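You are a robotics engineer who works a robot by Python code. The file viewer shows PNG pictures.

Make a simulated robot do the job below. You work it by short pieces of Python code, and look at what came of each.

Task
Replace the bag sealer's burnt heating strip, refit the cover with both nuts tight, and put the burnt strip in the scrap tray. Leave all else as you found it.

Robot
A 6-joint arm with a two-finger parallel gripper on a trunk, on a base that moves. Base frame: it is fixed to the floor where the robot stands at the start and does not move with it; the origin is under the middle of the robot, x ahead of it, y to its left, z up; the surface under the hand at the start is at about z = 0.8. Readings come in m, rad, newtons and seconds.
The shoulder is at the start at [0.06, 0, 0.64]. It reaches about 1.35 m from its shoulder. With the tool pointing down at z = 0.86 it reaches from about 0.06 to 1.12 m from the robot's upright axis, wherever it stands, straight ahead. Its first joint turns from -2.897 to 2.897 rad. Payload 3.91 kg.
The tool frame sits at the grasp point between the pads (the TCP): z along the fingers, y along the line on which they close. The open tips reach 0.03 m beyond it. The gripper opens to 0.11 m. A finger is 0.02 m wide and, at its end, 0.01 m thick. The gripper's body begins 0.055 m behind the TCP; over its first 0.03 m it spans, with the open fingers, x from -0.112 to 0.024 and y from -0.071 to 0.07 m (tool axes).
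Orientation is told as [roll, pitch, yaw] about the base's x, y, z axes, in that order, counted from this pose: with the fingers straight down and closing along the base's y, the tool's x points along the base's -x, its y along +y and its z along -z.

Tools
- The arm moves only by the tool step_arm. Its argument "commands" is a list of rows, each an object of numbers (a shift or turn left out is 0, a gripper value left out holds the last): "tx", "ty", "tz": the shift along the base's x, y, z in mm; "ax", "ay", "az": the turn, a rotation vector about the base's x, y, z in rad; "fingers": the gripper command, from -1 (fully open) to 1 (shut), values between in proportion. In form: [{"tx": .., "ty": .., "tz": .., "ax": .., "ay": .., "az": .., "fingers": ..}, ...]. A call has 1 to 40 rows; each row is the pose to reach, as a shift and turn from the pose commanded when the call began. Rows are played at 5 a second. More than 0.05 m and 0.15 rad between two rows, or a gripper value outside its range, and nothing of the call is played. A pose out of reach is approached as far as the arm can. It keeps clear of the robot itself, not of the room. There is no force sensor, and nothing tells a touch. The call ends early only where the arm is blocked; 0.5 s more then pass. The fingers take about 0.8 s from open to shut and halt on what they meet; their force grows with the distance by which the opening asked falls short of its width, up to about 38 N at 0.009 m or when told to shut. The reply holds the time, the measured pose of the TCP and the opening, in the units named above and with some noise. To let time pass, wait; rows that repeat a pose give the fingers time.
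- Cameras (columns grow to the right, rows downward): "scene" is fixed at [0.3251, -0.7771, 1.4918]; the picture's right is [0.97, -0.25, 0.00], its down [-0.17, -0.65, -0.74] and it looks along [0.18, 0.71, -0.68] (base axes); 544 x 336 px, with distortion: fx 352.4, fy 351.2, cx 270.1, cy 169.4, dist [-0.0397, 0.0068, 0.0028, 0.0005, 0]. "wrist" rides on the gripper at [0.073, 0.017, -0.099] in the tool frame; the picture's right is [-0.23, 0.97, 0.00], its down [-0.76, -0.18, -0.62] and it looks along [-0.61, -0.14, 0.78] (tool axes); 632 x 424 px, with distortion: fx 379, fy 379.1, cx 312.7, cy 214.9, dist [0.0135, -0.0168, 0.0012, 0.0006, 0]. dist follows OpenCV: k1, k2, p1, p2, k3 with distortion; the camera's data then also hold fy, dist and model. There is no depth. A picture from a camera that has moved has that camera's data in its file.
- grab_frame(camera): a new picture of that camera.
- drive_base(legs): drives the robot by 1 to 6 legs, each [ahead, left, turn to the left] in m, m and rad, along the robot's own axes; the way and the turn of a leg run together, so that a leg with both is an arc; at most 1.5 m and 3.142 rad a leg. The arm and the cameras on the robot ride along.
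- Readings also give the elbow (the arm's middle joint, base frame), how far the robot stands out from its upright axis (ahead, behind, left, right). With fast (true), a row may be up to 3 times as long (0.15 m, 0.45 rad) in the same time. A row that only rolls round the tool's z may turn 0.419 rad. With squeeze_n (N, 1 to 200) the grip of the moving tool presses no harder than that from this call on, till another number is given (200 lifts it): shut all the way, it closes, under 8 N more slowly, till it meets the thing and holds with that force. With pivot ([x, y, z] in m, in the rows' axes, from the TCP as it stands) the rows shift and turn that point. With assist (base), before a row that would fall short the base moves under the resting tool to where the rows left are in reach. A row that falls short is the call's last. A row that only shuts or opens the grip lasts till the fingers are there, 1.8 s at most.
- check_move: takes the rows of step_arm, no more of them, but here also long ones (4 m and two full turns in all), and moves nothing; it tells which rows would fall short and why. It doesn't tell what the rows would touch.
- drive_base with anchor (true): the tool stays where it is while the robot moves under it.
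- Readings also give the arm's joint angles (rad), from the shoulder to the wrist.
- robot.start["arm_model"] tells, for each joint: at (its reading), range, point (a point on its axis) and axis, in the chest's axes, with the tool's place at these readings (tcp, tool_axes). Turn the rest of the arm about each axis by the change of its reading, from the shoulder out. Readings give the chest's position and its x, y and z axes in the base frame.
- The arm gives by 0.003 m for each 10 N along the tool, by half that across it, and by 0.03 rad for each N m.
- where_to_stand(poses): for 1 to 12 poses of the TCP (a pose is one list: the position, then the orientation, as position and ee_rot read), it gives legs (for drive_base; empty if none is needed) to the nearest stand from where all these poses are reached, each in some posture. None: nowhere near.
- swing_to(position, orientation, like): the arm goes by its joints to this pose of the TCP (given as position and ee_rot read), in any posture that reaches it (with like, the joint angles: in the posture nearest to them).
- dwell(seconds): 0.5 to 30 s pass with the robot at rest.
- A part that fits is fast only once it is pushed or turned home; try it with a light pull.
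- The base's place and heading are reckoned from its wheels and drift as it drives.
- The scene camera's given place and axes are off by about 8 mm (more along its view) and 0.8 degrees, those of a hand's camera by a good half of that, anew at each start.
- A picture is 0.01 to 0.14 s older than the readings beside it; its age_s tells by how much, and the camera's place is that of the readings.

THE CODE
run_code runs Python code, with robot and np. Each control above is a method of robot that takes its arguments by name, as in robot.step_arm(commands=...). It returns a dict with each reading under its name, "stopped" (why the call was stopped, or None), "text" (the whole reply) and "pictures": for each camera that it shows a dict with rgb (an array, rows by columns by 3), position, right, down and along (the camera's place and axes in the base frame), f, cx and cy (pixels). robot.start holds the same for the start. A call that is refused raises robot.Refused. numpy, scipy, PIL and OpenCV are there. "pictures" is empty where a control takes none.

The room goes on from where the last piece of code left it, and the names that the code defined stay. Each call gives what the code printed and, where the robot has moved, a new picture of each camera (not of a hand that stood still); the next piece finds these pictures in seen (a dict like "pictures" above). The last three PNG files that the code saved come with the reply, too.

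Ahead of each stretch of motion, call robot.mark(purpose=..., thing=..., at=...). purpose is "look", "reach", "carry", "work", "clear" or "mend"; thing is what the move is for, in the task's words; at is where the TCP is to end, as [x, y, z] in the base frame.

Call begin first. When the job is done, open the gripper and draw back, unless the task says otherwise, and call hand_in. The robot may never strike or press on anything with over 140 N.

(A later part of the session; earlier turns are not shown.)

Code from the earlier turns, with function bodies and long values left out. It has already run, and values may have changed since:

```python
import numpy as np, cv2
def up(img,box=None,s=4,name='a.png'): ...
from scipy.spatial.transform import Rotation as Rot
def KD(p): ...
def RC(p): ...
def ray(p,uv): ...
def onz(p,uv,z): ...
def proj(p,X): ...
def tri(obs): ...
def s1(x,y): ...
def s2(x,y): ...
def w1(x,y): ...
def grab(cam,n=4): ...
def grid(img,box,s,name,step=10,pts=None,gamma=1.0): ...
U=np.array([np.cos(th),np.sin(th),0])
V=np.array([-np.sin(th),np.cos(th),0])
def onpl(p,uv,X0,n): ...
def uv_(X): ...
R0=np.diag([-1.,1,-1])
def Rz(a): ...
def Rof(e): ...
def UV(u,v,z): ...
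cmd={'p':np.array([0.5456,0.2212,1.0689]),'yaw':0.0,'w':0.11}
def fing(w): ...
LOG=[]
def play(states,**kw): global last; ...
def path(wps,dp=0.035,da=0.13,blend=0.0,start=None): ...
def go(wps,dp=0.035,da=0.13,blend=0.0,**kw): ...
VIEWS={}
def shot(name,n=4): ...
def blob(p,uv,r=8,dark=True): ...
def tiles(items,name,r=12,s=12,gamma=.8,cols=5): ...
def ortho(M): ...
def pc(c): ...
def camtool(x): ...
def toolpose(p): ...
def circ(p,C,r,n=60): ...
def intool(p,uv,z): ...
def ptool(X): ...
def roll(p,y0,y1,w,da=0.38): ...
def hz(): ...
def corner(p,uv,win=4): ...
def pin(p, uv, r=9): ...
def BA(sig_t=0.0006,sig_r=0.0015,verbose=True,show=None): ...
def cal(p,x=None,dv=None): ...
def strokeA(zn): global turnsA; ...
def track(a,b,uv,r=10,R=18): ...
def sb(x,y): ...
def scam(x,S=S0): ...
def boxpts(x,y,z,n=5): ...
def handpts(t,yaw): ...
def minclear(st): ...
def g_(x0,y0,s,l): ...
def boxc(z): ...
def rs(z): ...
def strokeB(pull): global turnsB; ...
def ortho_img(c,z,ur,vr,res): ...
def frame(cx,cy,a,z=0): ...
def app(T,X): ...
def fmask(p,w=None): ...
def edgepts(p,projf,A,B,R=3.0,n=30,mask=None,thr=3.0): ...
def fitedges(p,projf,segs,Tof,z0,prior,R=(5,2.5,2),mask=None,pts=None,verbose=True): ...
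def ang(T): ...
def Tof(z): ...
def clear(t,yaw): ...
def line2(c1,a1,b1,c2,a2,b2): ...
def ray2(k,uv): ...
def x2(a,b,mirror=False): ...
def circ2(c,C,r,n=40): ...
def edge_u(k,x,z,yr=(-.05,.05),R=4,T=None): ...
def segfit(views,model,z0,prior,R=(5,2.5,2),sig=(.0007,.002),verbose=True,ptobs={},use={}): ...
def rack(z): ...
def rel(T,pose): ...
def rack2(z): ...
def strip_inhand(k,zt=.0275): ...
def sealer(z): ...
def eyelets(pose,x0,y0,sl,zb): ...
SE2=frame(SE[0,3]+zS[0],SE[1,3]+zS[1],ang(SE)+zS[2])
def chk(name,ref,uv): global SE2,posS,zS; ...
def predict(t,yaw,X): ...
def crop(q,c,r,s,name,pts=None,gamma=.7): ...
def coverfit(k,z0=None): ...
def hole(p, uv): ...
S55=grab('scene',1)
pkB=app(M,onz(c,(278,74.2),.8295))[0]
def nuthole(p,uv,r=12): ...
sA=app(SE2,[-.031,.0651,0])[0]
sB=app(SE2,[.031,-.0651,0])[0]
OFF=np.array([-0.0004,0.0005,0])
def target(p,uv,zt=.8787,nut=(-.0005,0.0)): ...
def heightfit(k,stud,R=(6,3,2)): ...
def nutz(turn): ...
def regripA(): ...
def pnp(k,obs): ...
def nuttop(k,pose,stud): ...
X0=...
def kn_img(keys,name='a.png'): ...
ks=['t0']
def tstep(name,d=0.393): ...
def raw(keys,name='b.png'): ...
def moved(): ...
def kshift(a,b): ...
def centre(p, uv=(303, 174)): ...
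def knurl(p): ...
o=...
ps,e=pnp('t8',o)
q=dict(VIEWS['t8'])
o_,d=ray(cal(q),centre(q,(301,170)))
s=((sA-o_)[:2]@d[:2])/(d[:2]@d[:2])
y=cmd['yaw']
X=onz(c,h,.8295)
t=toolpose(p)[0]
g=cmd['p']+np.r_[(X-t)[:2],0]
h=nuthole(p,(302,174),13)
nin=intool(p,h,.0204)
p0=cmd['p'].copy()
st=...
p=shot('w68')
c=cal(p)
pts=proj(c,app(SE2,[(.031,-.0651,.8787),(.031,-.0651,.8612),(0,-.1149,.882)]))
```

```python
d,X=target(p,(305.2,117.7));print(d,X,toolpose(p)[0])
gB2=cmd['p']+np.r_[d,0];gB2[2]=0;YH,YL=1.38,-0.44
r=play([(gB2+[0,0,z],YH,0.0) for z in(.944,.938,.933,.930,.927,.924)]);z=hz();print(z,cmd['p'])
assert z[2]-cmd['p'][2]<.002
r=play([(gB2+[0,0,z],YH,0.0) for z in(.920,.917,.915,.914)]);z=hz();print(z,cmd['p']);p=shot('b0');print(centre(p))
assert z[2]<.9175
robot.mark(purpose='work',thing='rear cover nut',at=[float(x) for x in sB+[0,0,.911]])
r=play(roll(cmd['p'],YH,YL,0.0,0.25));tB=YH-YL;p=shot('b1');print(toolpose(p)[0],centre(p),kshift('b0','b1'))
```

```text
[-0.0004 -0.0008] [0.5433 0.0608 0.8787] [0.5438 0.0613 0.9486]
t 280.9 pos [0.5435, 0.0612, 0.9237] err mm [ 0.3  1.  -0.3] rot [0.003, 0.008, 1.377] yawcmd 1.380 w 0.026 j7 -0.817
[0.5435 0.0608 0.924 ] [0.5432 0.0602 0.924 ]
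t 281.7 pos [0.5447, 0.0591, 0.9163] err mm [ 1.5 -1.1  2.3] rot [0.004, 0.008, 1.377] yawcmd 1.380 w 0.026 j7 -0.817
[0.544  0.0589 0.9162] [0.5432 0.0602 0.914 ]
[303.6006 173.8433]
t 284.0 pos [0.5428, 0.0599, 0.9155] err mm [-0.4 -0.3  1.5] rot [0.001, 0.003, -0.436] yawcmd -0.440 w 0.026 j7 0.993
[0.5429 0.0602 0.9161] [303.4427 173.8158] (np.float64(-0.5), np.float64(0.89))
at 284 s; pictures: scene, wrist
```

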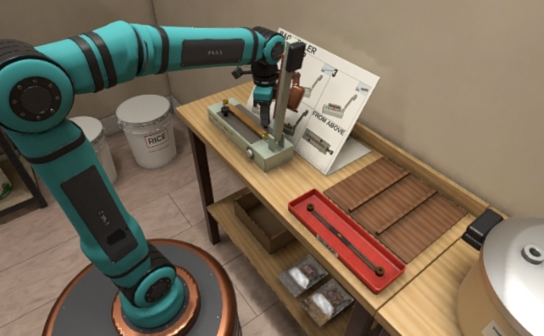

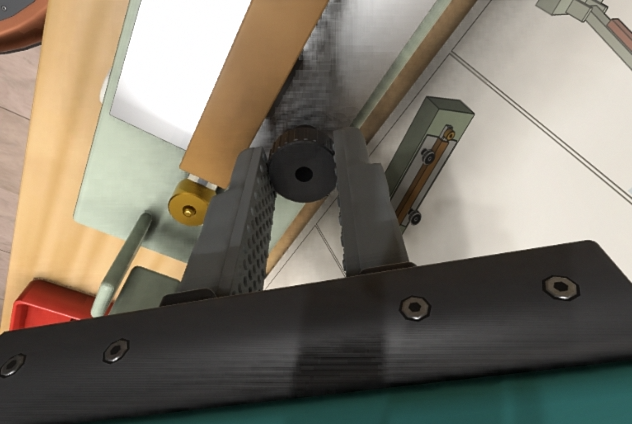

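```python
gB2=np.r_[cmd['p'][:2],0]+[0.0002,0.0001,0]
XB=[app(SE2,q)[0] for q in[(0,-.1149,.882),(-.0466,-.0998,.8612),(-.0114,-.0998,.8758),(-.051,-.1735,.857)]]
refB=[(189.3,211.5),(110.5,113),(181,165.5),(74,218)]
def heightB(k):
    o=[(X,track(VIEWS['b1'],VIEWS[k],uv,9,10)[0]) for X,uv in zip(XB,refB)];ps,e=pnp(k,o)
    q=dict(VIEWS[k]);q['pose']=ps;o_,d=ray(cal(q),centre(q));s=((sB-o_)[:2]@d[:2])/(d[:2]@d[:2]);return round((o_+s*d)[2],4)
print(heightB('b1'));nb=1
def regripB():
    y=cmd['yaw'];p0=cmd['p'].copy();g1=gB2+[0,0,nutz(tB)+.0004]
    return [(p0,y,0.035),(g1,y+.12,0.035)]+roll(g1,y+.12,YH,0.035,0.4)+[(g1,YH,0.0)],g1
def downB(press=.0012):
    global tB,nb
    st,g1=regripB();g2=g1-[0,0,press]
    st+=[(g2,YH-.12,0.0)]+roll(g2,YH-.12,YL,0.0,0.38)
    r=play(st);tB+=YH-YL;nb+=1;k='b%d'%nb;p=shot(k);h=centre(p)
    print('   turns %.2f'%(tB/2/np.pi),'nut top',heightB(k),h)
    return np.abs(r['ee_rot'][:2]).max()>0.014 or abs(r['ee_rot'][2]-YL)>0.012 or abs(h[1]-174.5)>4.5 or abs(r['grip_width']-.026)>.0015 or r['stopped']
for i in range(4):
    if downB():print('check');break
```

```text
0.895
t 288.8 pos [0.544, 0.0597, 0.9151] err mm [ 0.6 -0.6  0.9] rot [0.001, 0.003, -0.439] yawcmd -0.440 w 0.0262 j7 0.995
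   turns 0.58 nut top 0.895 [303.0057 173.8683]
t 293.6 pos [0.544, 0.0599, 0.9151] err mm [ 0.6 -0.4  1.2] rot [-0.005, 0.004, -0.437] yawcmd -0.440 w 0.0259 j7 0.995
   turns 0.87 nut top 0.8948 [303.0145 173.8666]
t 298.2 pos [0.5435, 0.0609, 0.9145] err mm [0.1 0.6 0.9] rot [0.0, 0.007, -0.437] yawcmd -0.440 w 0.0266 j7 0.993
   turns 1.16 nut top 0.8944 [303.3895 175.8799]
t 303.0 pos [0.5444, 0.0609, 0.9137] err mm [1.  0.6 0.4] rot [-0.004, 0.0, -0.436] yawcmd -0.440 w 0.026 j7 0.995
   turns 1.45 nut top 0.894 [302.6737 172.9548]
at 303 s; pictures: scene, wrist
```

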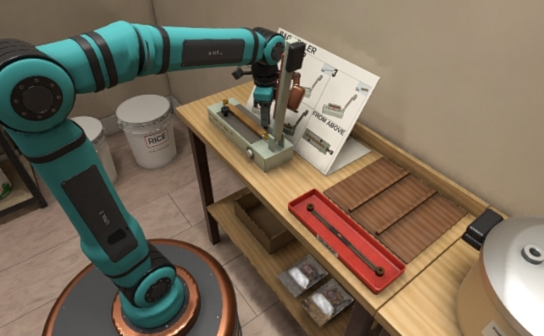

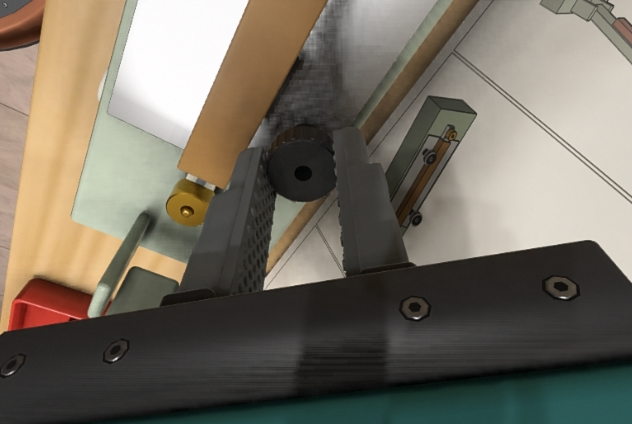

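```python
for i in range(8):
    if downB(.001):print('check');break
moved()
```

```text
t 308.0 pos [0.5428, 0.0608, 0.9135] err mm [-0.6  0.5  0.2] rot [0.0, 0.004, -0.442] yawcmd -0.440 w 0.0264 j7 0.997
   turns 1.74 nut top 0.8939 [302.7616 174.0473]
t 312.5 pos [0.5428, 0.0608, 0.9136] err mm [-0.6  0.5  0.6] rot [0.0, 0.0, -0.435] yawcmd -0.440 w 0.0258 j7 0.991
   turns 2.03 nut top 0.8933 [302.8543 173.2602]
t 317.3 pos [0.543, 0.0607, 0.9132] err mm [-0.4  0.4  0.5] rot [0.0, 0.005, -0.433] yawcmd -0.440 w 0.0266 j7 0.99
   turns 2.32 nut top 0.893 [302.7037 172.9715]
t 322.0 pos [0.5425, 0.0611, 0.9135] err mm [-0.9  0.8  1.1] rot [-0.004, 0.003, -0.434] yawcmd -0.440 w 0.0259 j7 0.993
   turns 2.61 nut top 0.8928 [303.0836 173.8141]
t 326.8 pos [0.5452, 0.0613, 0.9134] err mm [1.8 1.  1.3] rot [-0.004, 0.001, -0.434] yawcmd -0.440 w 0.0265 j7 0.995
   turns 2.90 nut top 0.8925 [302.7142 173.3416]
t 331.7 pos [0.545, 0.0613, 0.9132] err mm [1.6 1.  1.4] rot [0.0, 0.002, -0.438] yawcmd -0.440 w 0.0257 j7 0.995
   turns 3.19 nut top 0.8923 [302.9797 173.7489]
t 336.2 pos [0.5451, 0.0613, 0.913] err mm [1.7 1.  1.5] rot [0.0, 0.0, -0.435] yawcmd -0.440 w 0.0264 j7 0.993
   turns 3.48 nut top 0.8921 [302.8007 173.1613]
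t 341.0 pos [0.5454, 0.0612, 0.9129] err mm [2.  0.9 1.7] rot [-0.002, 0.002, -0.435] yawcmd -0.440 w 0.0259 j7 0.991
   turns 3.77 nut top 0.8917 [302.6242 172.3927]
sealer shift px [array([-0.02, -0.02]), array([-0.1 , -0.02]), array([ 0.07, -0.09]), array([1.37, 0.74])]
at 341 s; pictures: scene, wrist
```

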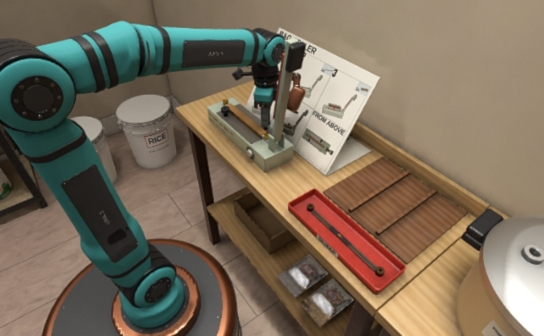

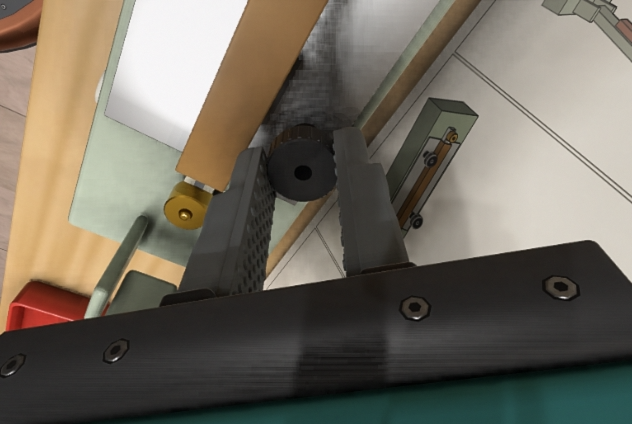

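```python
def moved():
    S_=grab('scene',1);m=[np.round(track(S55,S_,uv,4,5)[0]-uv,2) for uv in[(296,45),(265,159),(265,170),(208,107)]];print('sealer shift px',m);return np.abs(m).max()
kb=[];n_=0;slip=False
for s_ in range(3):
    st,g1=regripB();play(st,squeeze_n=200);n_+=1;k='u%d'%n_;shot(k);kb.append(k)
    g2=g1-[0,0,.0004];parts=[YH-YL] if s_==0 else [.655,.655,.51]
    for d in parts:
        y=cmd['yaw'];r=play([(g2,y-.1,0.0)]+roll(g2,y-.1,y-d,0.0,.2));tB+=d;n_+=1;k='u%d'%n_;p=shot(k);kb.append(k)
        lag=Rot.from_matrix(toolpose(p)[1]@(Rz(cmd['yaw'])@R0).T).as_rotvec()[2];sh=kshift(kb[-2],k);dc=centre(p)-centre(VIEWS[kb[-2]])
        print('   turns %.2f lag %.4f'%(tB/2/np.pi,lag),sh,dc)
        if moved()>.7 or abs(sh[0])>1.4 or np.abs(dc).max()>.9 or lag>.014: slip=True;break
    if slip:break
kn_img(kb[-5:])
```

```text
t 343.7 pos [0.5452, 0.0609, 0.913] err mm [1.8 0.6 1.1] rot [-0.005, 0.001, 1.381] yawcmd 1.380 w 0.0262 j7 -0.82
t 346.4 pos [0.5452, 0.0614, 0.9129] err mm [1.8 1.1 1.4] rot [-0.004, 0.006, -0.434] yawcmd -0.440 w 0.0263 j7 0.991
   turns 4.06 lag 0.0058 (np.float64(-0.5), np.float64(0.88)) [ 0.023  -0.0209]
sealer shift px [array([-0.03, -0.02]), array([-0.11, -0.01]), array([ 0.07, -0.08]), array([3.4 , 2.61])]
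at 346 s; pictures: scene, wrist, a.png
```

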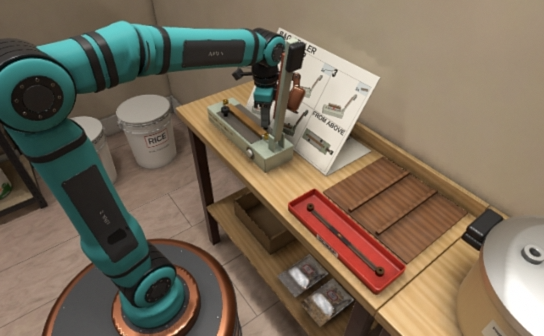

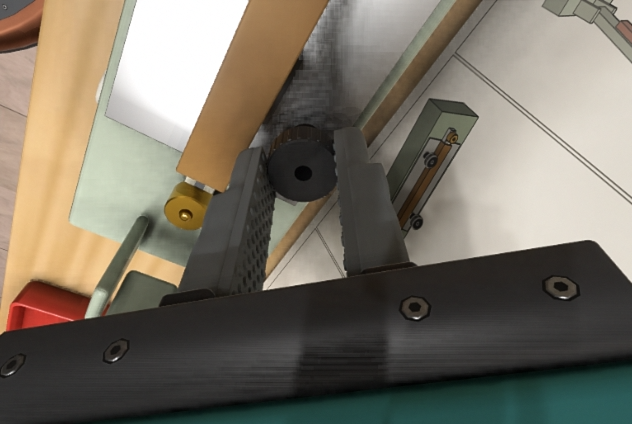

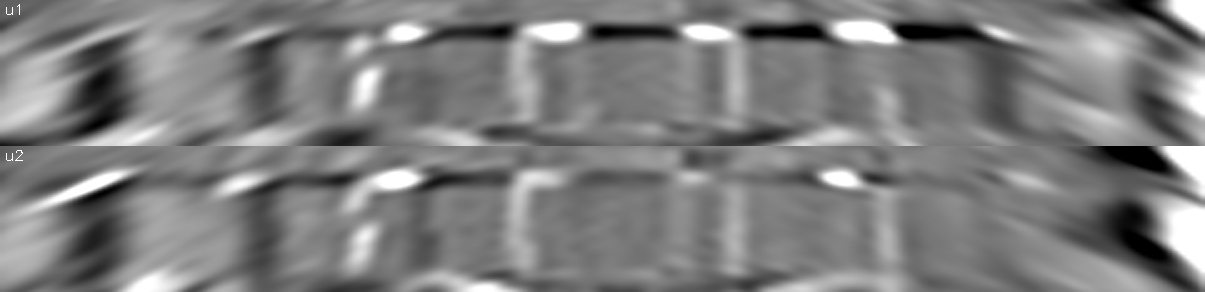

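```python
def moved():
    S_=grab('scene',1);m=[np.round(track(S55,S_,uv,4,5)[0]-uv,2) for uv in[(296,45),(265,159),(265,170)]];print('sealer shift px',m);return np.abs(m).max()
slip=False
for s_ in range(3):
    st,g1=regripB();play(st);n_+=1;k='u%d'%n_;shot(k);kb.append(k)
    g2=g1-[0,0,.0004]
    for d in [.655,.655,.51]:
        y=cmd['yaw'];r=play([(g2,y-.1,0.0)]+roll(g2,y-.1,y-d,0.0,.2));tB+=d;n_+=1;k='u%d'%n_;p=shot(k);kb.append(k)
        lag=Rot.from_matrix(toolpose(p)[1]@(Rz(cmd['yaw'])@R0).T).as_rotvec()[2];sh=kshift(kb[-2],k);dc=centre(p)-centre(VIEWS[kb[-2]])
        print('   turns %.2f lag %.4f'%(tB/2/np.pi,lag),sh,dc)
        if moved()>.7 or abs(sh[0])>1.4 or np.abs(dc).max()>.9 or lag>.014: slip=True;break
    if slip:break
kn_img(kb[-5:])
```

```text
t 349.4 pos [0.543, 0.0593, 0.9125] err mm [-0.4 -1.   0.9] rot [-0.003, 0.003, 1.381] yawcmd 1.380 w 0.0259 j7 -0.819
t 350.9 pos [0.5428, 0.0595, 0.9124] err mm [-0.6 -0.8  1.2] rot [-0.002, 0.002, 0.733] yawcmd 0.725 w 0.0259 j7 -0.171
   turns 4.16 lag 0.0076 (np.float64(0.0), np.float64(0.97)) [-0.0694  0.0591]
sealer shift px [array([-0.03, -0.02]), array([-0.1,  0. ]), array([ 0.07, -0.08])]
t 352.4 pos [0.5428, 0.0598, 0.9124] err mm [-0.6 -0.5  1.2] rot [-0.004, 0.008, 0.086] yawcmd 0.070 w 0.0262 j7 0.473
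   turns 4.26 lag 0.0151 (np.float64(-0.5), np.float64(0.82)) [ 0.0176 -0.0298]
sealer shift px [array([-0.03, -0.01]), array([-0.09, -0.02]), array([ 0.07, -0.08])]
at 352 s; pictures: scene, wrist, a.png
```

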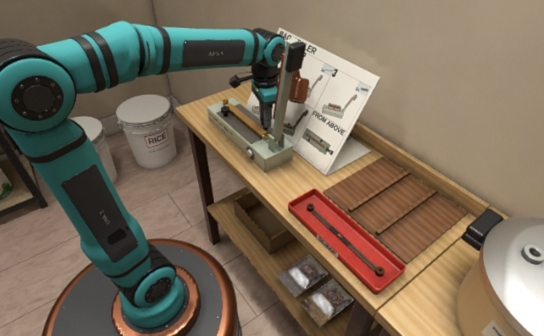

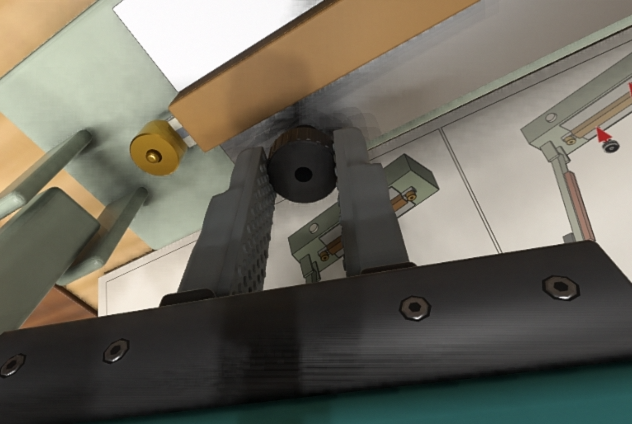

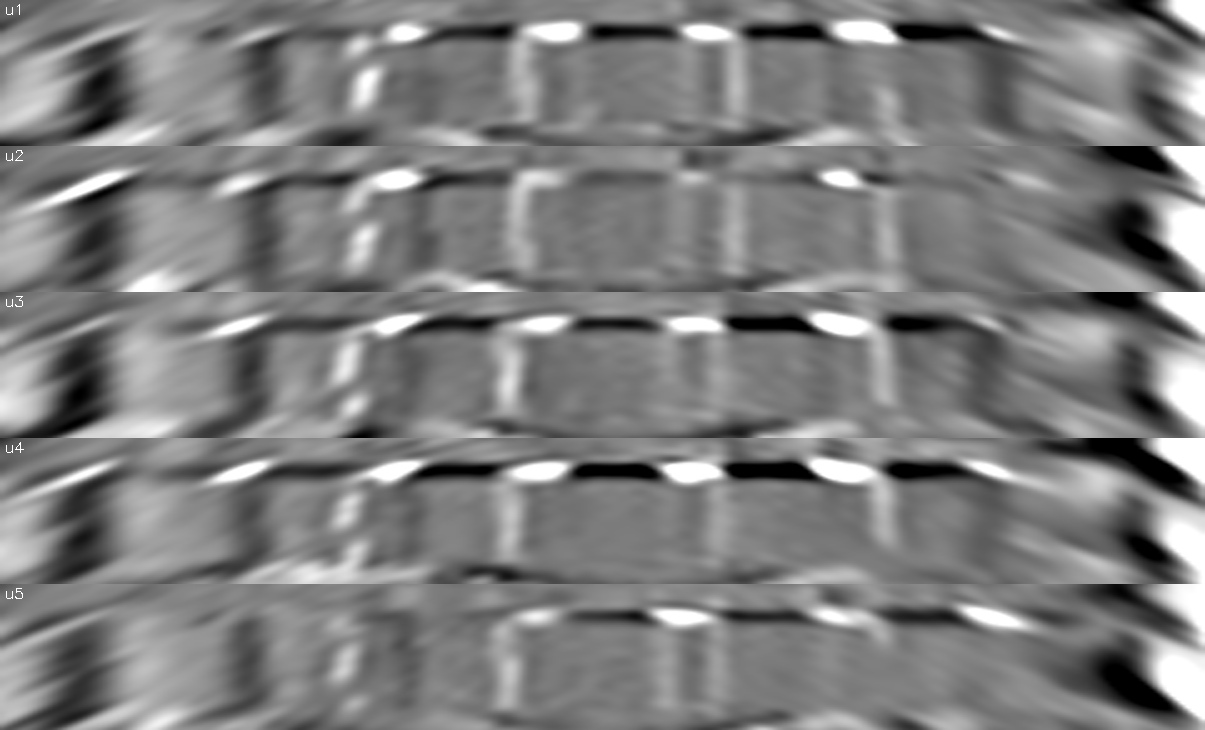

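```python
for i in range(2):
    n_+=1;k='u%d'%n_;lag=tstep(k,0.175);kb.append(k);tB+=.175
    sh=kshift(kb[-2],k);print(sh,centre(VIEWS[k])-centre(VIEWS[kb[-2]]))
    if moved()>.7:break
    slipdeg=(-sh[0])%15
    if 8<=slipdeg<=11:break
kn_img(kb[-4:])
```

```text
t 353.4 pos [0.5432, 0.0618, 0.9122] err mm [-0.2  1.5  1. ] rot [-0.002, 0.003, -0.094] yawcmd -0.105 w 0.0262 j7 0.653
u6 lag 0.0114 [302.9819 174.0019]
(np.float64(0.0), np.float64(0.95)) [-0.0066 -0.0468]
sealer shift px [array([-0.02, -0.02]), array([-0.11, -0.03]), array([ 0.09, -0.09])]
t 354.7 pos [0.5433, 0.0618, 0.9122] err mm [-0.1  1.5  1. ] rot [-0.004, 0.003, -0.275] yawcmd -0.280 w 0.0262 j7 0.833
u7 lag 0.0050 [302.9537 173.9778]
(np.float64(-0.5), np.float64(0.94)) [-0.028  0.017]
sealer shift px [array([-0.03, -0.02]), array([-0.08, -0.02]), array([ 0.08, -0.09])]
at 355 s; pictures: scene, wrist, a.png
```

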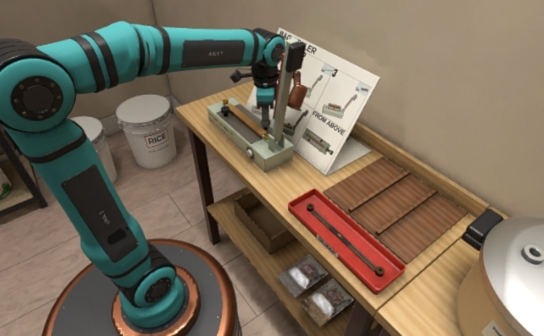

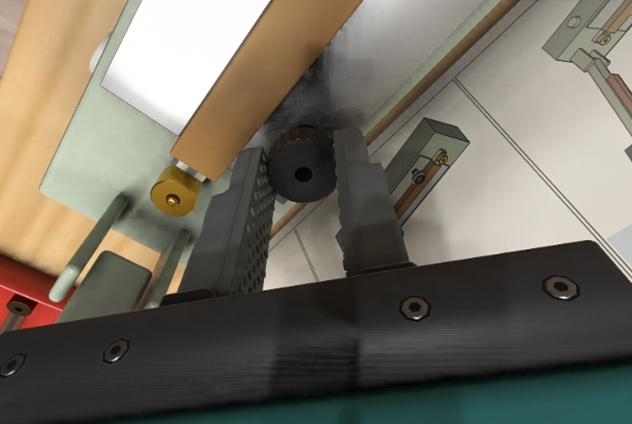

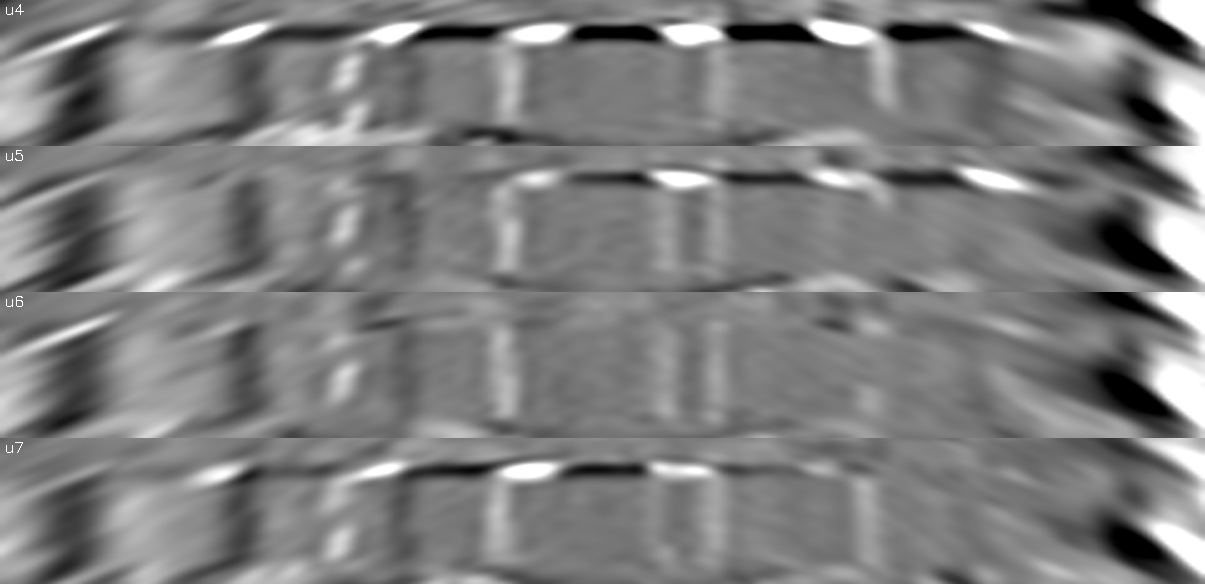

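```python
def part(d):
    global n_,tB
    n_+=1;k='u%d'%n_;lag=tstep(k,d);kb.append(k);tB+=d
    sh=kshift(kb[-2],k);dc=centre(VIEWS[k])-centre(VIEWS[kb[-2]]);print('   turns %.2f'%(tB/2/np.pi),sh,dc)
    return moved()>.7 or abs(sh[0])>1.6 or np.abs(dc).max()>.9
slip=part(0.16)
if not slip:
    print('height',heightB(kb[-1]))
    st,g1=regripB();play(st);n_+=1;k='u%d'%n_;shot(k);kb.append(k)
    for i in range(4):
        if part(.393):slip=True;break
print(slip);kn_img(kb[-5:])
```

```text
t 355.8 pos [0.5433, 0.0618, 0.9122] err mm [-0.1  1.5  1. ] rot [-0.001, 0.005, -0.425] yawcmd -0.440 w 0.0262 j7 0.981
u8 lag 0.0150 [302.9333 173.909 ]
   turns 4.34 (np.float64(-0.5), np.float64(0.97)) [ 0.1734 -0.0451]
sealer shift px [array([-0.01, -0.01]), array([-0.08, -0.02]), array([ 0.11, -0.04])]
height 0.8915
t 358.5 pos [0.5445, 0.0598, 0.912] err mm [ 1.1 -0.5  0.6] rot [-0.001, 0.002, 1.382] yawcmd 1.380 w 0.0259 j7 -0.824
t 359.6 pos [0.5442, 0.0595, 0.912] err mm [ 0.8 -0.8  0.6] rot [0.002, 0.003, 0.998] yawcmd 0.987 w 0.0256 j7 -0.442
u10 lag 0.0111 [303.1362 175.6367]
   turns 4.41 (np.float64(7.0), np.float64(0.86)) [0.466  1.0667]
sealer shift px [array([-0.03, -0.02]), array([-0.1 , -0.02]), array([ 0.08, -0.09])]
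True
at 360 s; pictures: scene, wrist, a.png
```

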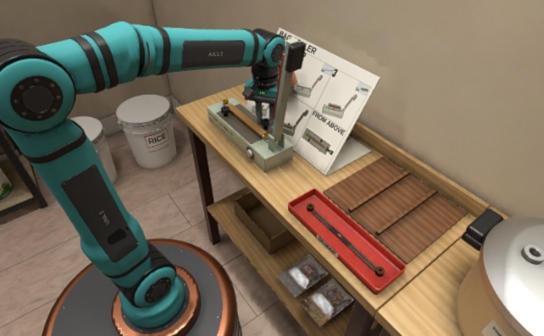

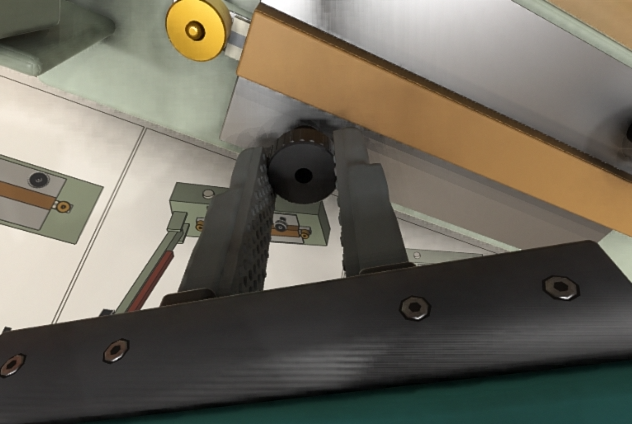

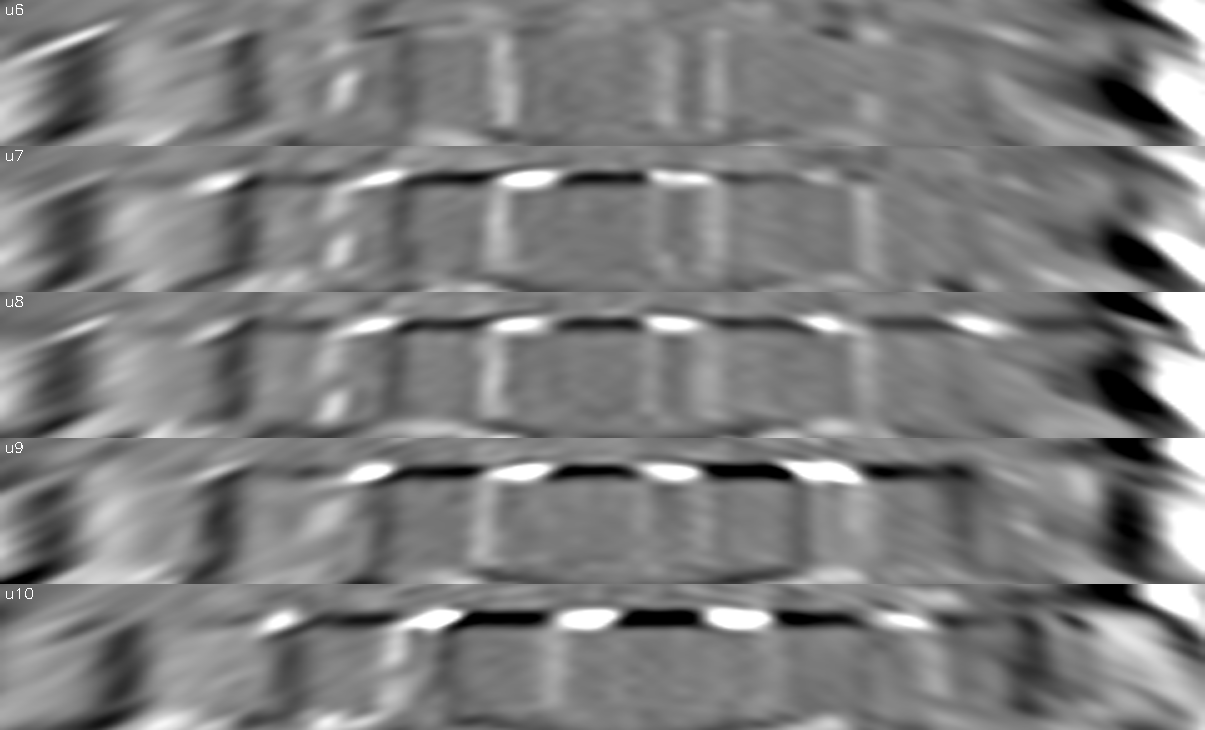

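```python
part(.175)
print('loosening A',kshift('w4','w5'),kshift('w5','w6'),'loosening B',kshift('w22','w23'))
kn_img(kb[-3:]+['w4','w5','w22','w23'])
```

```text
t 360.6 pos [0.5441, 0.0596, 0.912] err mm [ 0.7 -0.7  0.6] rot [0.002, 0.002, 0.829] yawcmd 0.812 w 0.0256 j7 -0.272
u11 lag 0.0158 [303.1722 175.4696]
   turns 4.44 (np.float64(-0.5), np.float64(0.94)) [-0.0346  0.1701]
sealer shift px [array([-0.02, -0.01]), array([-0.08, -0.03]), array([ 0.12, -0.04])]
loosening A (np.float64(0.0), np.float64(0.85)) (np.float64(0.0), np.float64(0.73)) loosening B (np.float64(0.0), np.float64(0.86))
at 361 s; pictures: scene, wrist, a.png
```

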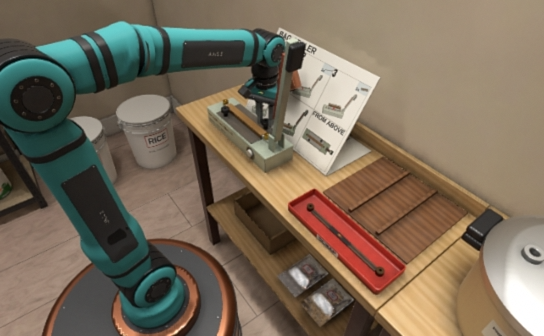

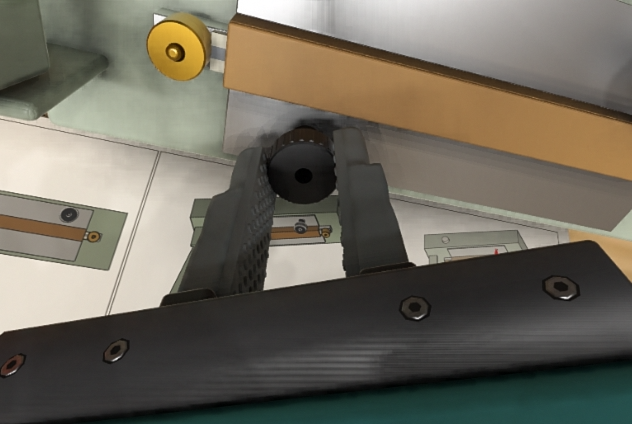

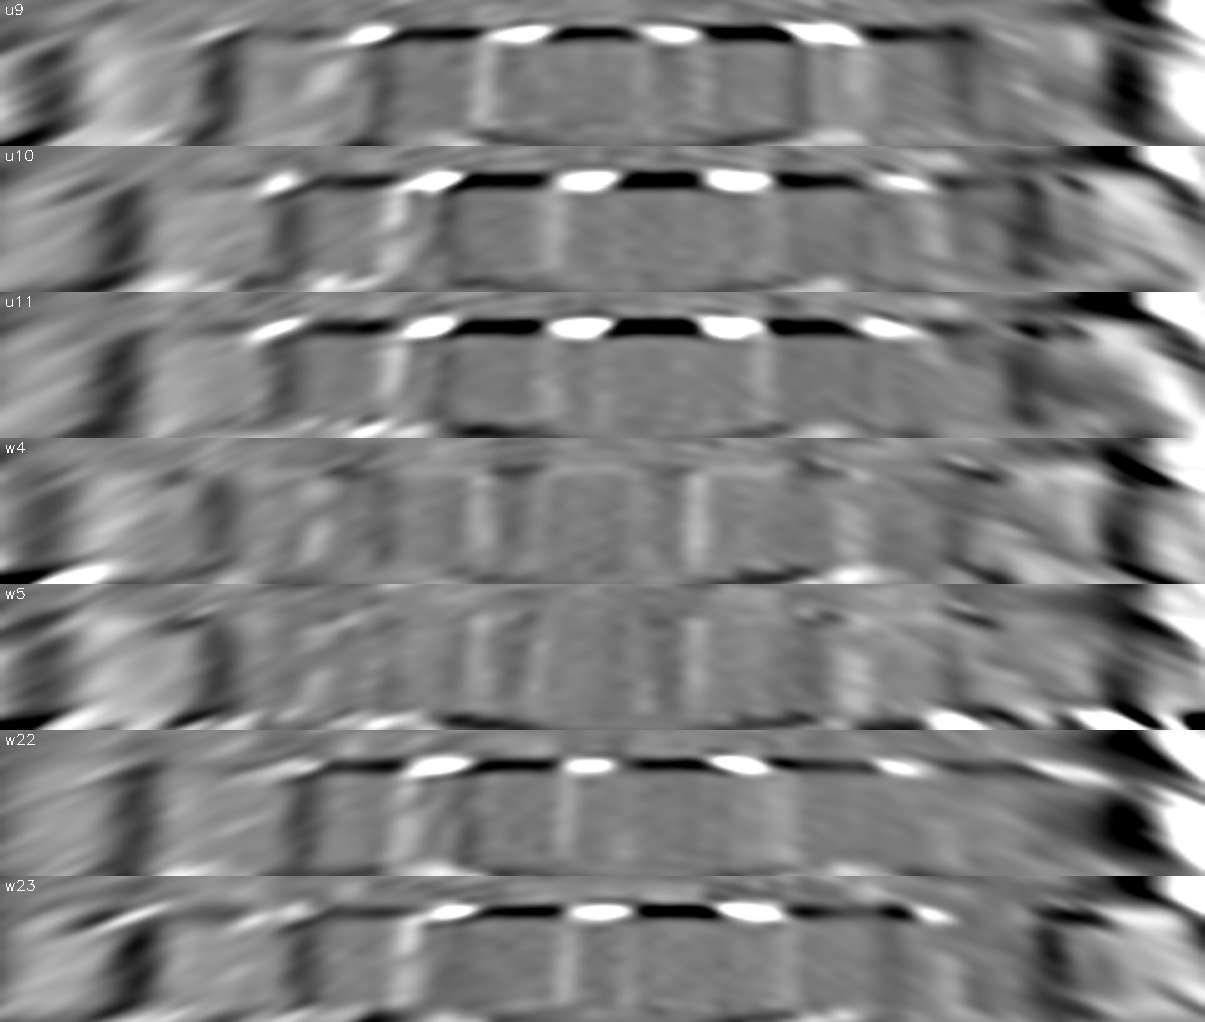

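```python
robot.mark(purpose='work',thing='rear nut',at=cmd['p'].tolist())
for i in range(3):
    if part(0.175): break
kn_img(kb[-5:])
```

```text
t 361.7 pos [0.5441, 0.0598, 0.912] err mm [ 0.7 -0.5  0.6] rot [-0.002, 0.003, 0.656] yawcmd 0.637 w 0.0257 j7 -0.096
u12 lag 0.0190 [302.9768 174.9539]
   turns 4.46 (np.float64(-1.0), np.float64(0.88)) [-0.2366 -0.3903]
sealer shift px [array([-0.03, -0.02]), array([-0.07, -0.02]), array([ 0.13, -0.  ])]
t 362.7 pos [0.5442, 0.0599, 0.912] err mm [ 0.8 -0.4  0.6] rot [0.0, 0.007, 0.476] yawcmd 0.462 w 0.0257 j7 0.079
u13 lag 0.0148 [303.0069 174.8861]
   turns 4.49 (np.float64(-1.0), np.float64(0.79)) [-0.0022 -0.1837]
sealer shift px [array([-0.03, -0.02]), array([-0.09, -0.  ]), array([ 0.06, -0.08])]
t 363.9 pos [0.5445, 0.0602, 0.9119] err mm [ 1.1 -0.1  0.5] rot [-0.003, 0.0, 0.3] yawcmd 0.287 w 0.0262 j7 0.262
u14 lag 0.0117 [302.6809 173.7642]
   turns 4.52 (np.float64(-5.0), np.float64(0.89)) [-0.4191 -1.2858]
sealer shift px [array([-0.02, -0.01]), array([-0.07, -0.02]), array([ 0.12, -0.06])]
at 364 s; pictures: scene, wrist, a.png
```

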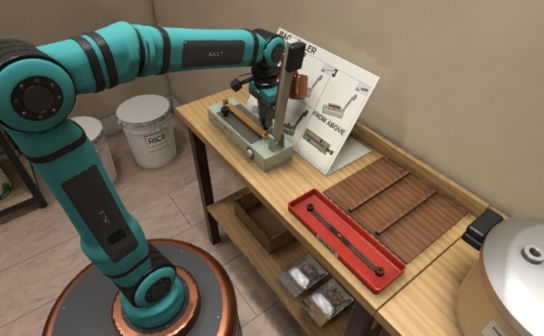

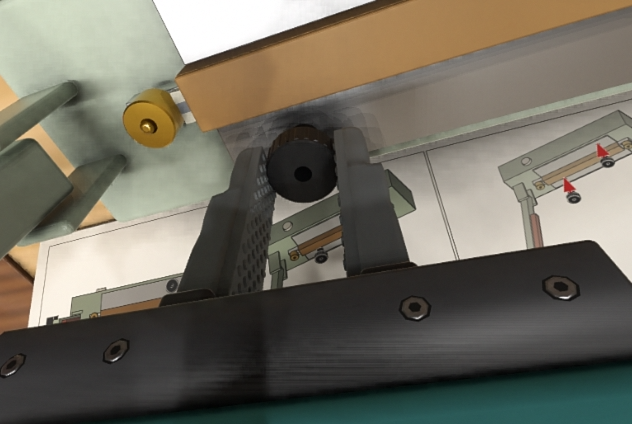

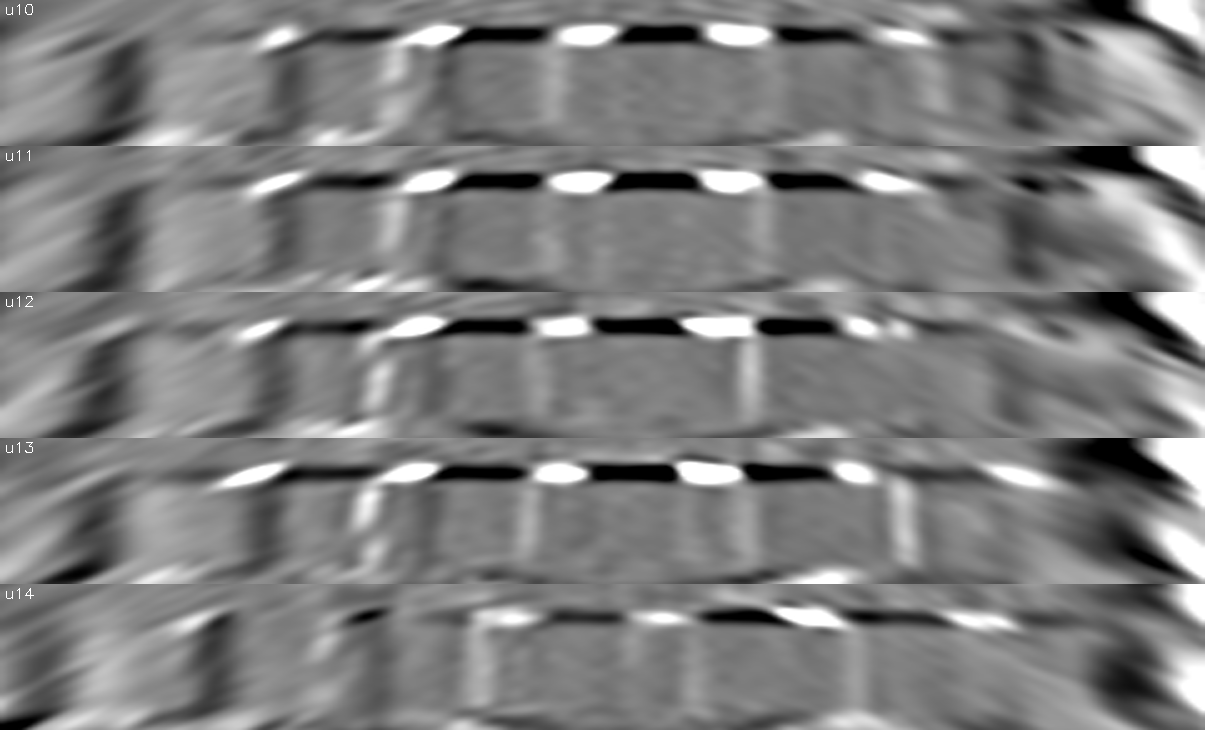

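```python
print(len(LOG))
py=None
for i,(c,r) in enumerate(LOG):
    if c['w']==0.0 and abs(c['p'][2]-0.912)<0.012:
        rot=r['ee_rot'];lag=(rot[2]-c['yaw']+np.pi)%(2*np.pi)-np.pi
        print(i,'t%.0f'%r['t'],'A' if c['p'][0]<0.49 else 'B','z%.4f'%c['p'][2],'yaw %.3f'%c['yaw'],'d %.2f'%(c['yaw']-(py if py is not None else 0)),'lag %.3f'%lag,'err',np.round((np.array(r['position'])-c['p'])*1000,1),'w',r['grip_width'],rot[:2])
    py=c['yaw']
```

```text
124
3 t10 A z0.9112 yaw -2.400 d 0.00 lag -0.003 err [-1.3 -0.1 -1.5] w 0.0263 [0.001, -0.004]
4 t12 A z0.9114 yaw -1.800 d 0.60 lag -0.005 err [-1.8  0.2 -1.6] w 0.0263 [-0.002, -0.002]
5 t16 A z0.9124 yaw 0.900 d 2.70 lag -0.003 err [-1.6 -1.8 -0.8] w 0.0263 [0.0, 0.002]
6 t21 A z0.9152 yaw 3.250 d 2.35 lag 0.003 err [-0.3  0.1 -1.9] w 0.0263 [0.002, 0.003]
7 t26 A z0.9124 yaw -2.450 d -5.70 lag -0.003 err [-1.9  0.3 -0.3] w 0.0265 [0.002, -0.001]
8 t29 A z0.9154 yaw 0.450 d 2.90 lag 0.000 err [-1.4  0.6 -2.9] w 0.0265 [0.001, -0.002]
9 t32 A z0.9154 yaw 3.280 d 2.83 lag -0.002 err [-1.5  0.3 -1.7] w 0.0265 [0.002, -0.004]
10 t37 A z0.9129 yaw -2.450 d -5.73 lag 0.002 err [-1.4  0.3  0.3] w 0.0266 [0.005, -0.001]
11 t39 A z0.9164 yaw -0.450 d 2.00 lag 0.000 err [-1.4  0.3 -2.8] w 0.0266 [0.003, -0.001]
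12 t41 A z0.9164 yaw 1.400 d 1.85 lag 0.003 err [-1.3  0.3 -2.5] w 0.0266 [0.001, -0.003]
13 t43 A z0.9164 yaw 3.280 d 1.88 lag 0.002 err [-1.3  0.4 -2.2] w 0.0266 [0.003, 0.0]
14 t48 A z0.9139 yaw -2.450 d -5.73 lag 0.001 err [-1.6  0.5 -0.1] w 0.0267 [0.003, -0.001]
15 t51 A z0.9177 yaw 0.400 d 2.85 lag -0.001 err [-1.6  0.3 -3.5] w 0.0265 [0.004, 0.0]
16 t54 A z0.9177 yaw 3.280 d 2.88 lag 0.001 err [-1.2  0.9 -3. ] w 0.0265 [0.001, -0.001]
17 t59 A z0.9148 yaw -2.450 d -5.73 lag 0.001 err [-1.3  0.9 -0.4] w 0.0267 [0.003, -0.003]
18 t61 A z0.9186 yaw 0.400 d 2.85 lag 0.002 err [-1.8 -0.2  0.1] w 0.0261 [0.0, -0.003]
24 t75 B z0.9112 yaw -0.430 d 0.02 lag -0.003 err [-2.  -1.  -1.1] w 0.0259 [0.002, -0.001]
25 t77 B z0.9112 yaw 1.300 d 1.73 lag -0.002 err [-1.9 -1.  -0.9] w 0.0258 [0.002, 0.001]
26 t82 B z0.9120 yaw 1.400 d 0.10 lag -0.004 err [-0.8  0.3 -0.1] w 0.0263 [-0.001, 0.003]
27 t86 B z0.9123 yaw 1.400 d 0.00 lag -0.003 err [-0.8  0.2  0.1] w 0.0259 [0.001, 0.005]
28 t91 B z0.9126 yaw 1.400 d 0.00 lag -0.004 err [-0.7  0.3 -0.3] w 0.0264 [0.001, 0.005]
29 t96 B z0.9129 yaw 1.400 d 0.00 lag -0.001 err [-0.7 -0.1 -0.8] w 0.0258 [0.004, 0.002]
30 t101 B z0.9132 yaw 1.400 d 0.00 lag 0.000 err [-2.1 -0.7 -0.5] w 0.0265 [0.002, -0.002]
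31 t106 B z0.9134 yaw 1.400 d 0.00 lag 0.000 err [-2.1 -0.7 -1.1] w 0.0256 [0.001, -0.002]
32 t110 B z0.9137 yaw 1.400 d 0.00 lag 0.000 err [-2.2 -1.1 -0.8] w 0.0268 [0.002, 0.002]
33 t116 B z0.9140 yaw 1.400 d 0.00 lag -0.002 err [-2.1 -0.5 -0.8] w 0.0259 [0.003, 0.003]
34 t120 B z0.9143 yaw 1.400 d 0.00 lag 0.002 err [-1.4 -1.   0.2] w 0.0266 [0.003, 0.001]
35 t125 B z0.9177 yaw 1.400 d 0.00 lag 0.002 err [-0.4  0.6 -2.4] w 0.0259 [0.003, -0.001]
36 t129 B z0.9180 yaw 1.400 d 0.00 lag 0.005 err [-0.5  0.6 -2.6] w 0.0265 [-0.001, -0.001]
37 t134 B z0.9183 yaw 1.400 d 0.00 lag 0.001 err [-1.4 -1.  -2. ] w 0.0259 [0.003, 0.001]
38 t139 B z0.9186 yaw 1.400 d 0.00 lag -0.001 err [-1.9  0.  -1.3] w 0.0265 [0.002, 0.003]
44 t152 B z0.9205 yaw 1.940 d 0.00 lag 0.003 err [-0.1  0.1 -0.4] w 0.0216 [0.003, 0.003]
52 t170 B z0.9069 yaw 1.937 d 0.00 lag 0.002 err [1.  1.5 0.5] w 0.012 [0.0, 0.005]
53 t171 B z0.9209 yaw 1.937 d 0.00 lag -0.001 err [ 1.2  0.4 -0.6] w 0.012 [0.0, 0.001]
60 t188 B z0.9209 yaw 1.937 d 0.00 lag -0.001 err [-0.1 -1.1 -1. ] w 0.0122 [-0.005, 0.003]
61 t190 B z0.9104 yaw 1.939 d 0.00 lag 0.002 err [ 1.1 -1.1  0. ] w 0.0122 [-0.002, 0.007]
62 t191 B z0.9049 yaw 1.939 d 0.00 lag 0.003 err [ 0.3 -0.7  2.2] w 0.0122 [-0.001, 0.005]
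69 t208 B z0.9205 yaw 1.940 d 0.00 lag 0.003 err [ 2.3 -0.  -0.2] w 0.0219 [-0.001, 0.001]
70 t209 B z0.9065 yaw 1.940 d 0.00 lag 0.003 err [ 0.9 -0.2  1. ] w 0.0219 [-0.001, 0.001]
77 t222 A z0.9140 yaw 3.700 d 0.00 lag -0.001 err [0.6 0.2 2.1] w 0.0263 [0.001, 0.006]
78 t227 A z0.9140 yaw -2.000 d -5.70 lag 0.005 err [-0.   0.4  1.6] w 0.0258 [-0.002, 0.001]
79 t236 A z0.9134 yaw -2.000 d 0.00 lag -0.003 err [-0.3  1.  -0.9] w 0.0258 [-0.001, 0.001]
80 t245 A z0.9125 yaw -2.000 d 0.00 lag 0.002 err [-0.1 -0.7  0.2] w 0.0259 [0.0, 0.002]
81 t254 A z0.9116 yaw -2.000 d -0.00 lag 0.000 err [0.1 0.4 0.3] w 0.0261 [0.001, 0.004]
82 t259 A z0.9117 yaw 3.700 d 5.70 lag 0.004 err [ 0.1 -0.1 -0.7] w 0.0266 [-0.005, 0.001]
83 t262 A z0.9112 yaw 1.900 d -1.80 lag 0.007 err [-0.1 -1.5  0.1] w 0.0266 [-0.003, -0.003]
84 t263 A z0.9112 yaw 1.507 d -0.39 lag 0.010 err [-0.4 -1.3  0.1] w 0.0266 [-0.001, 0.004]
85 t264 A z0.9112 yaw 1.114 d -0.39 lag 0.010 err [-0.6 -1.2  0.1] w 0.0266 [-0.001, 0.006]
86 t265 A z0.9112 yaw 0.721 d -0.39 lag 0.007 err [-0.9 -1.9 -0.1] w 0.0266 [0.0, 0.01]
87 t266 A z0.9112 yaw 0.328 d -0.39 lag 0.008 err [-1.1 -1.7 -0.1] w 0.0266 [0.0, 0.009]
88 t267 A z0.9112 yaw -0.065 d -0.39 lag 0.014 err [-0.1 -2.1 -0.1] w 0.0265 [-0.003, 0.007]
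89 t268 A z0.9112 yaw -0.240 d -0.17 lag 0.012 err [ 1.1  0.1 -0.7] w 0.0263 [-0.004, 0.002]
90 t269 A z0.9112 yaw -0.415 d -0.17 lag 0.012 err [ 1.  -0.2 -0.7] w 0.0261 [-0.005, -0.001]
96 t282 B z0.9140 yaw 1.380 d 0.00 lag -0.003 err [ 1.5 -1.1  2.3] w 0.026 [0.004, 0.008]
97 t284 B z0.9140 yaw -0.440 d -1.82 lag 0.004 err [-0.4 -0.3  1.5] w 0.026 [0.001, 0.003]
98 t289 B z0.9142 yaw -0.440 d 0.00 lag 0.001 err [ 0.6 -0.6  0.9] w 0.0262 [0.001, 0.003]
99 t294 B z0.9139 yaw -0.440 d 0.00 lag 0.003 err [ 0.6 -0.4  1.2] w 0.0259 [-0.005, 0.004]
100 t298 B z0.9136 yaw -0.440 d 0.00 lag 0.003 err [0.1 0.6 0.9] w 0.0266 [0.0, 0.007]
101 t303 B z0.9133 yaw -0.440 d 0.00 lag 0.004 err [1.  0.6 0.4] w 0.026 [-0.004, 0.0]
102 t308 B z0.9133 yaw -0.440 d 0.00 lag -0.002 err [-0.6  0.5  0.2] w 0.0264 [0.0, 0.004]
103 t312 B z0.9130 yaw -0.440 d 0.00 lag 0.005 err [-0.6  0.5  0.6] w 0.0258 [0.0, 0.0]
104 t317 B z0.9127 yaw -0.440 d 0.00 lag 0.007 err [-0.4  0.4  0.5] w 0.0266 [0.0, 0.005]
105 t322 B z0.9124 yaw -0.440 d 0.00 lag 0.006 err [-0.9  0.8  1.1] w 0.0259 [-0.004, 0.003]
106 t327 B z0.9121 yaw -0.440 d 0.00 lag 0.006 err [1.8 1.  1.3] w 0.0265 [-0.004, 0.001]
107 t332 B z0.9118 yaw -0.440 d 0.00 lag 0.002 err [1.6 1.  1.4] w 0.0257 [0.0, 0.002]
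108 t336 B z0.9115 yaw -0.440 d 0.00 lag 0.005 err [1.7 1.  1.5] w 0.0264 [0.0, 0.0]
109 t341 B z0.9112 yaw -0.440 d 0.00 lag 0.005 err [2.  0.9 1.7] w 0.0259 [-0.002, 0.002]
110 t344 B z0.9119 yaw 1.380 d 1.82 lag 0.001 err [1.8 0.6 1.1] w 0.0262 [-0.005, 0.001]
111 t346 B z0.9115 yaw -0.440 d -1.82 lag 0.006 err [1.8 1.1 1.4] w 0.0263 [-0.004, 0.006]
112 t349 B z0.9116 yaw 1.380 d 1.82 lag 0.001 err [-0.4 -1.   0.9] w 0.0259 [-0.003, 0.003]
113 t351 B z0.9112 yaw 0.725 d -0.66 lag 0.008 err [-0.6 -0.8  1.2] w 0.0259 [-0.002, 0.002]
114 t352 B z0.9112 yaw 0.070 d -0.66 lag 0.016 err [-0.6 -0.5  1.2] w 0.0262 [-0.004, 0.008]
115 t353 B z0.9112 yaw -0.105 d -0.17 lag 0.011 err [-0.2  1.5  1. ] w 0.0262 [-0.002, 0.003]
116 t355 B z0.9112 yaw -0.280 d -0.17 lag 0.005 err [-0.1  1.5  1. ] w 0.0262 [-0.004, 0.003]
117 t356 B z0.9112 yaw -0.440 d -0.16 lag 0.015 err [-0.1  1.5  1. ] w 0.0262 [-0.001, 0.005]
118 t358 B z0.9114 yaw 1.380 d 1.82 lag 0.002 err [ 1.1 -0.5  0.6] w 0.0259 [-0.001, 0.002]
119 t360 B z0.9114 yaw 0.987 d -0.39 lag 0.011 err [ 0.8 -0.8  0.6] w 0.0256 [0.002, 0.003]
120 t361 B z0.9114 yaw 0.812 d -0.18 lag 0.017 err [ 0.7 -0.7  0.6] w 0.0256 [0.002, 0.002]
121 t362 B z0.9114 yaw 0.637 d -0.18 lag 0.019 err [ 0.7 -0.5  0.6] w 0.0257 [-0.002, 0.003]
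122 t363 B z0.9114 yaw 0.462 d -0.17 lag 0.014 err [ 0.8 -0.4  0.6] w 0.0257 [0.0, 0.007]
123 t364 B z0.9114 yaw 0.287 d -0.17 lag 0.013 err [ 1.1 -0.1  0.5] w 0.0262 [-0.003, 0.0]
at 364 s; pictures: none, as the robot has not moved
```

```python
robot.mark(purpose='work',thing='rear nut',at=cmd['p'].tolist())
for i in range(2):
    part(0.175)
    if moved()>.7: break
kn_img(kb[-5:])
```

```text
t 364.9 pos [0.5447, 0.0601, 0.9119] err mm [ 1.3 -0.2  0.5] rot [0.0, 0.003, 0.121] yawcmd 0.112 w 0.0264 j7 0.436
u15 lag 0.0083 [302.5241 173.4169]
   turns 4.55 (np.float64(6.0), np.float64(0.8)) [-0.0052 -0.1418]
sealer shift px [array([-0.02, -0.02]), array([-0.09, -0.04]), array([ 0.11, -0.04])]
sealer shift px [array([-0.02, -0.01]), array([-0.06, -0.03]), array([ 0.14, -0.  ])]
t 365.8 pos [0.5429, 0.0602, 0.9119] err mm [-0.5 -0.1  0.5] rot [-0.001, -0.002, -0.051] yawcmd -0.063 w 0.0259 j7 0.611
u16 lag 0.0114 [302.9709 174.9888]
   turns 4.57 (np.float64(6.0), np.float64(0.55)) [0.5928 1.6884]
sealer shift px [array([-0.02, -0.02]), array([-0.09, -0.03]), array([ 0.08, -0.09])]
sealer shift px [array([-0.03, -0.02]), array([-0.06, -0.01]), array([ 0.07, -0.07])]
at 366 s; pictures: scene, wrist, a.png
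```

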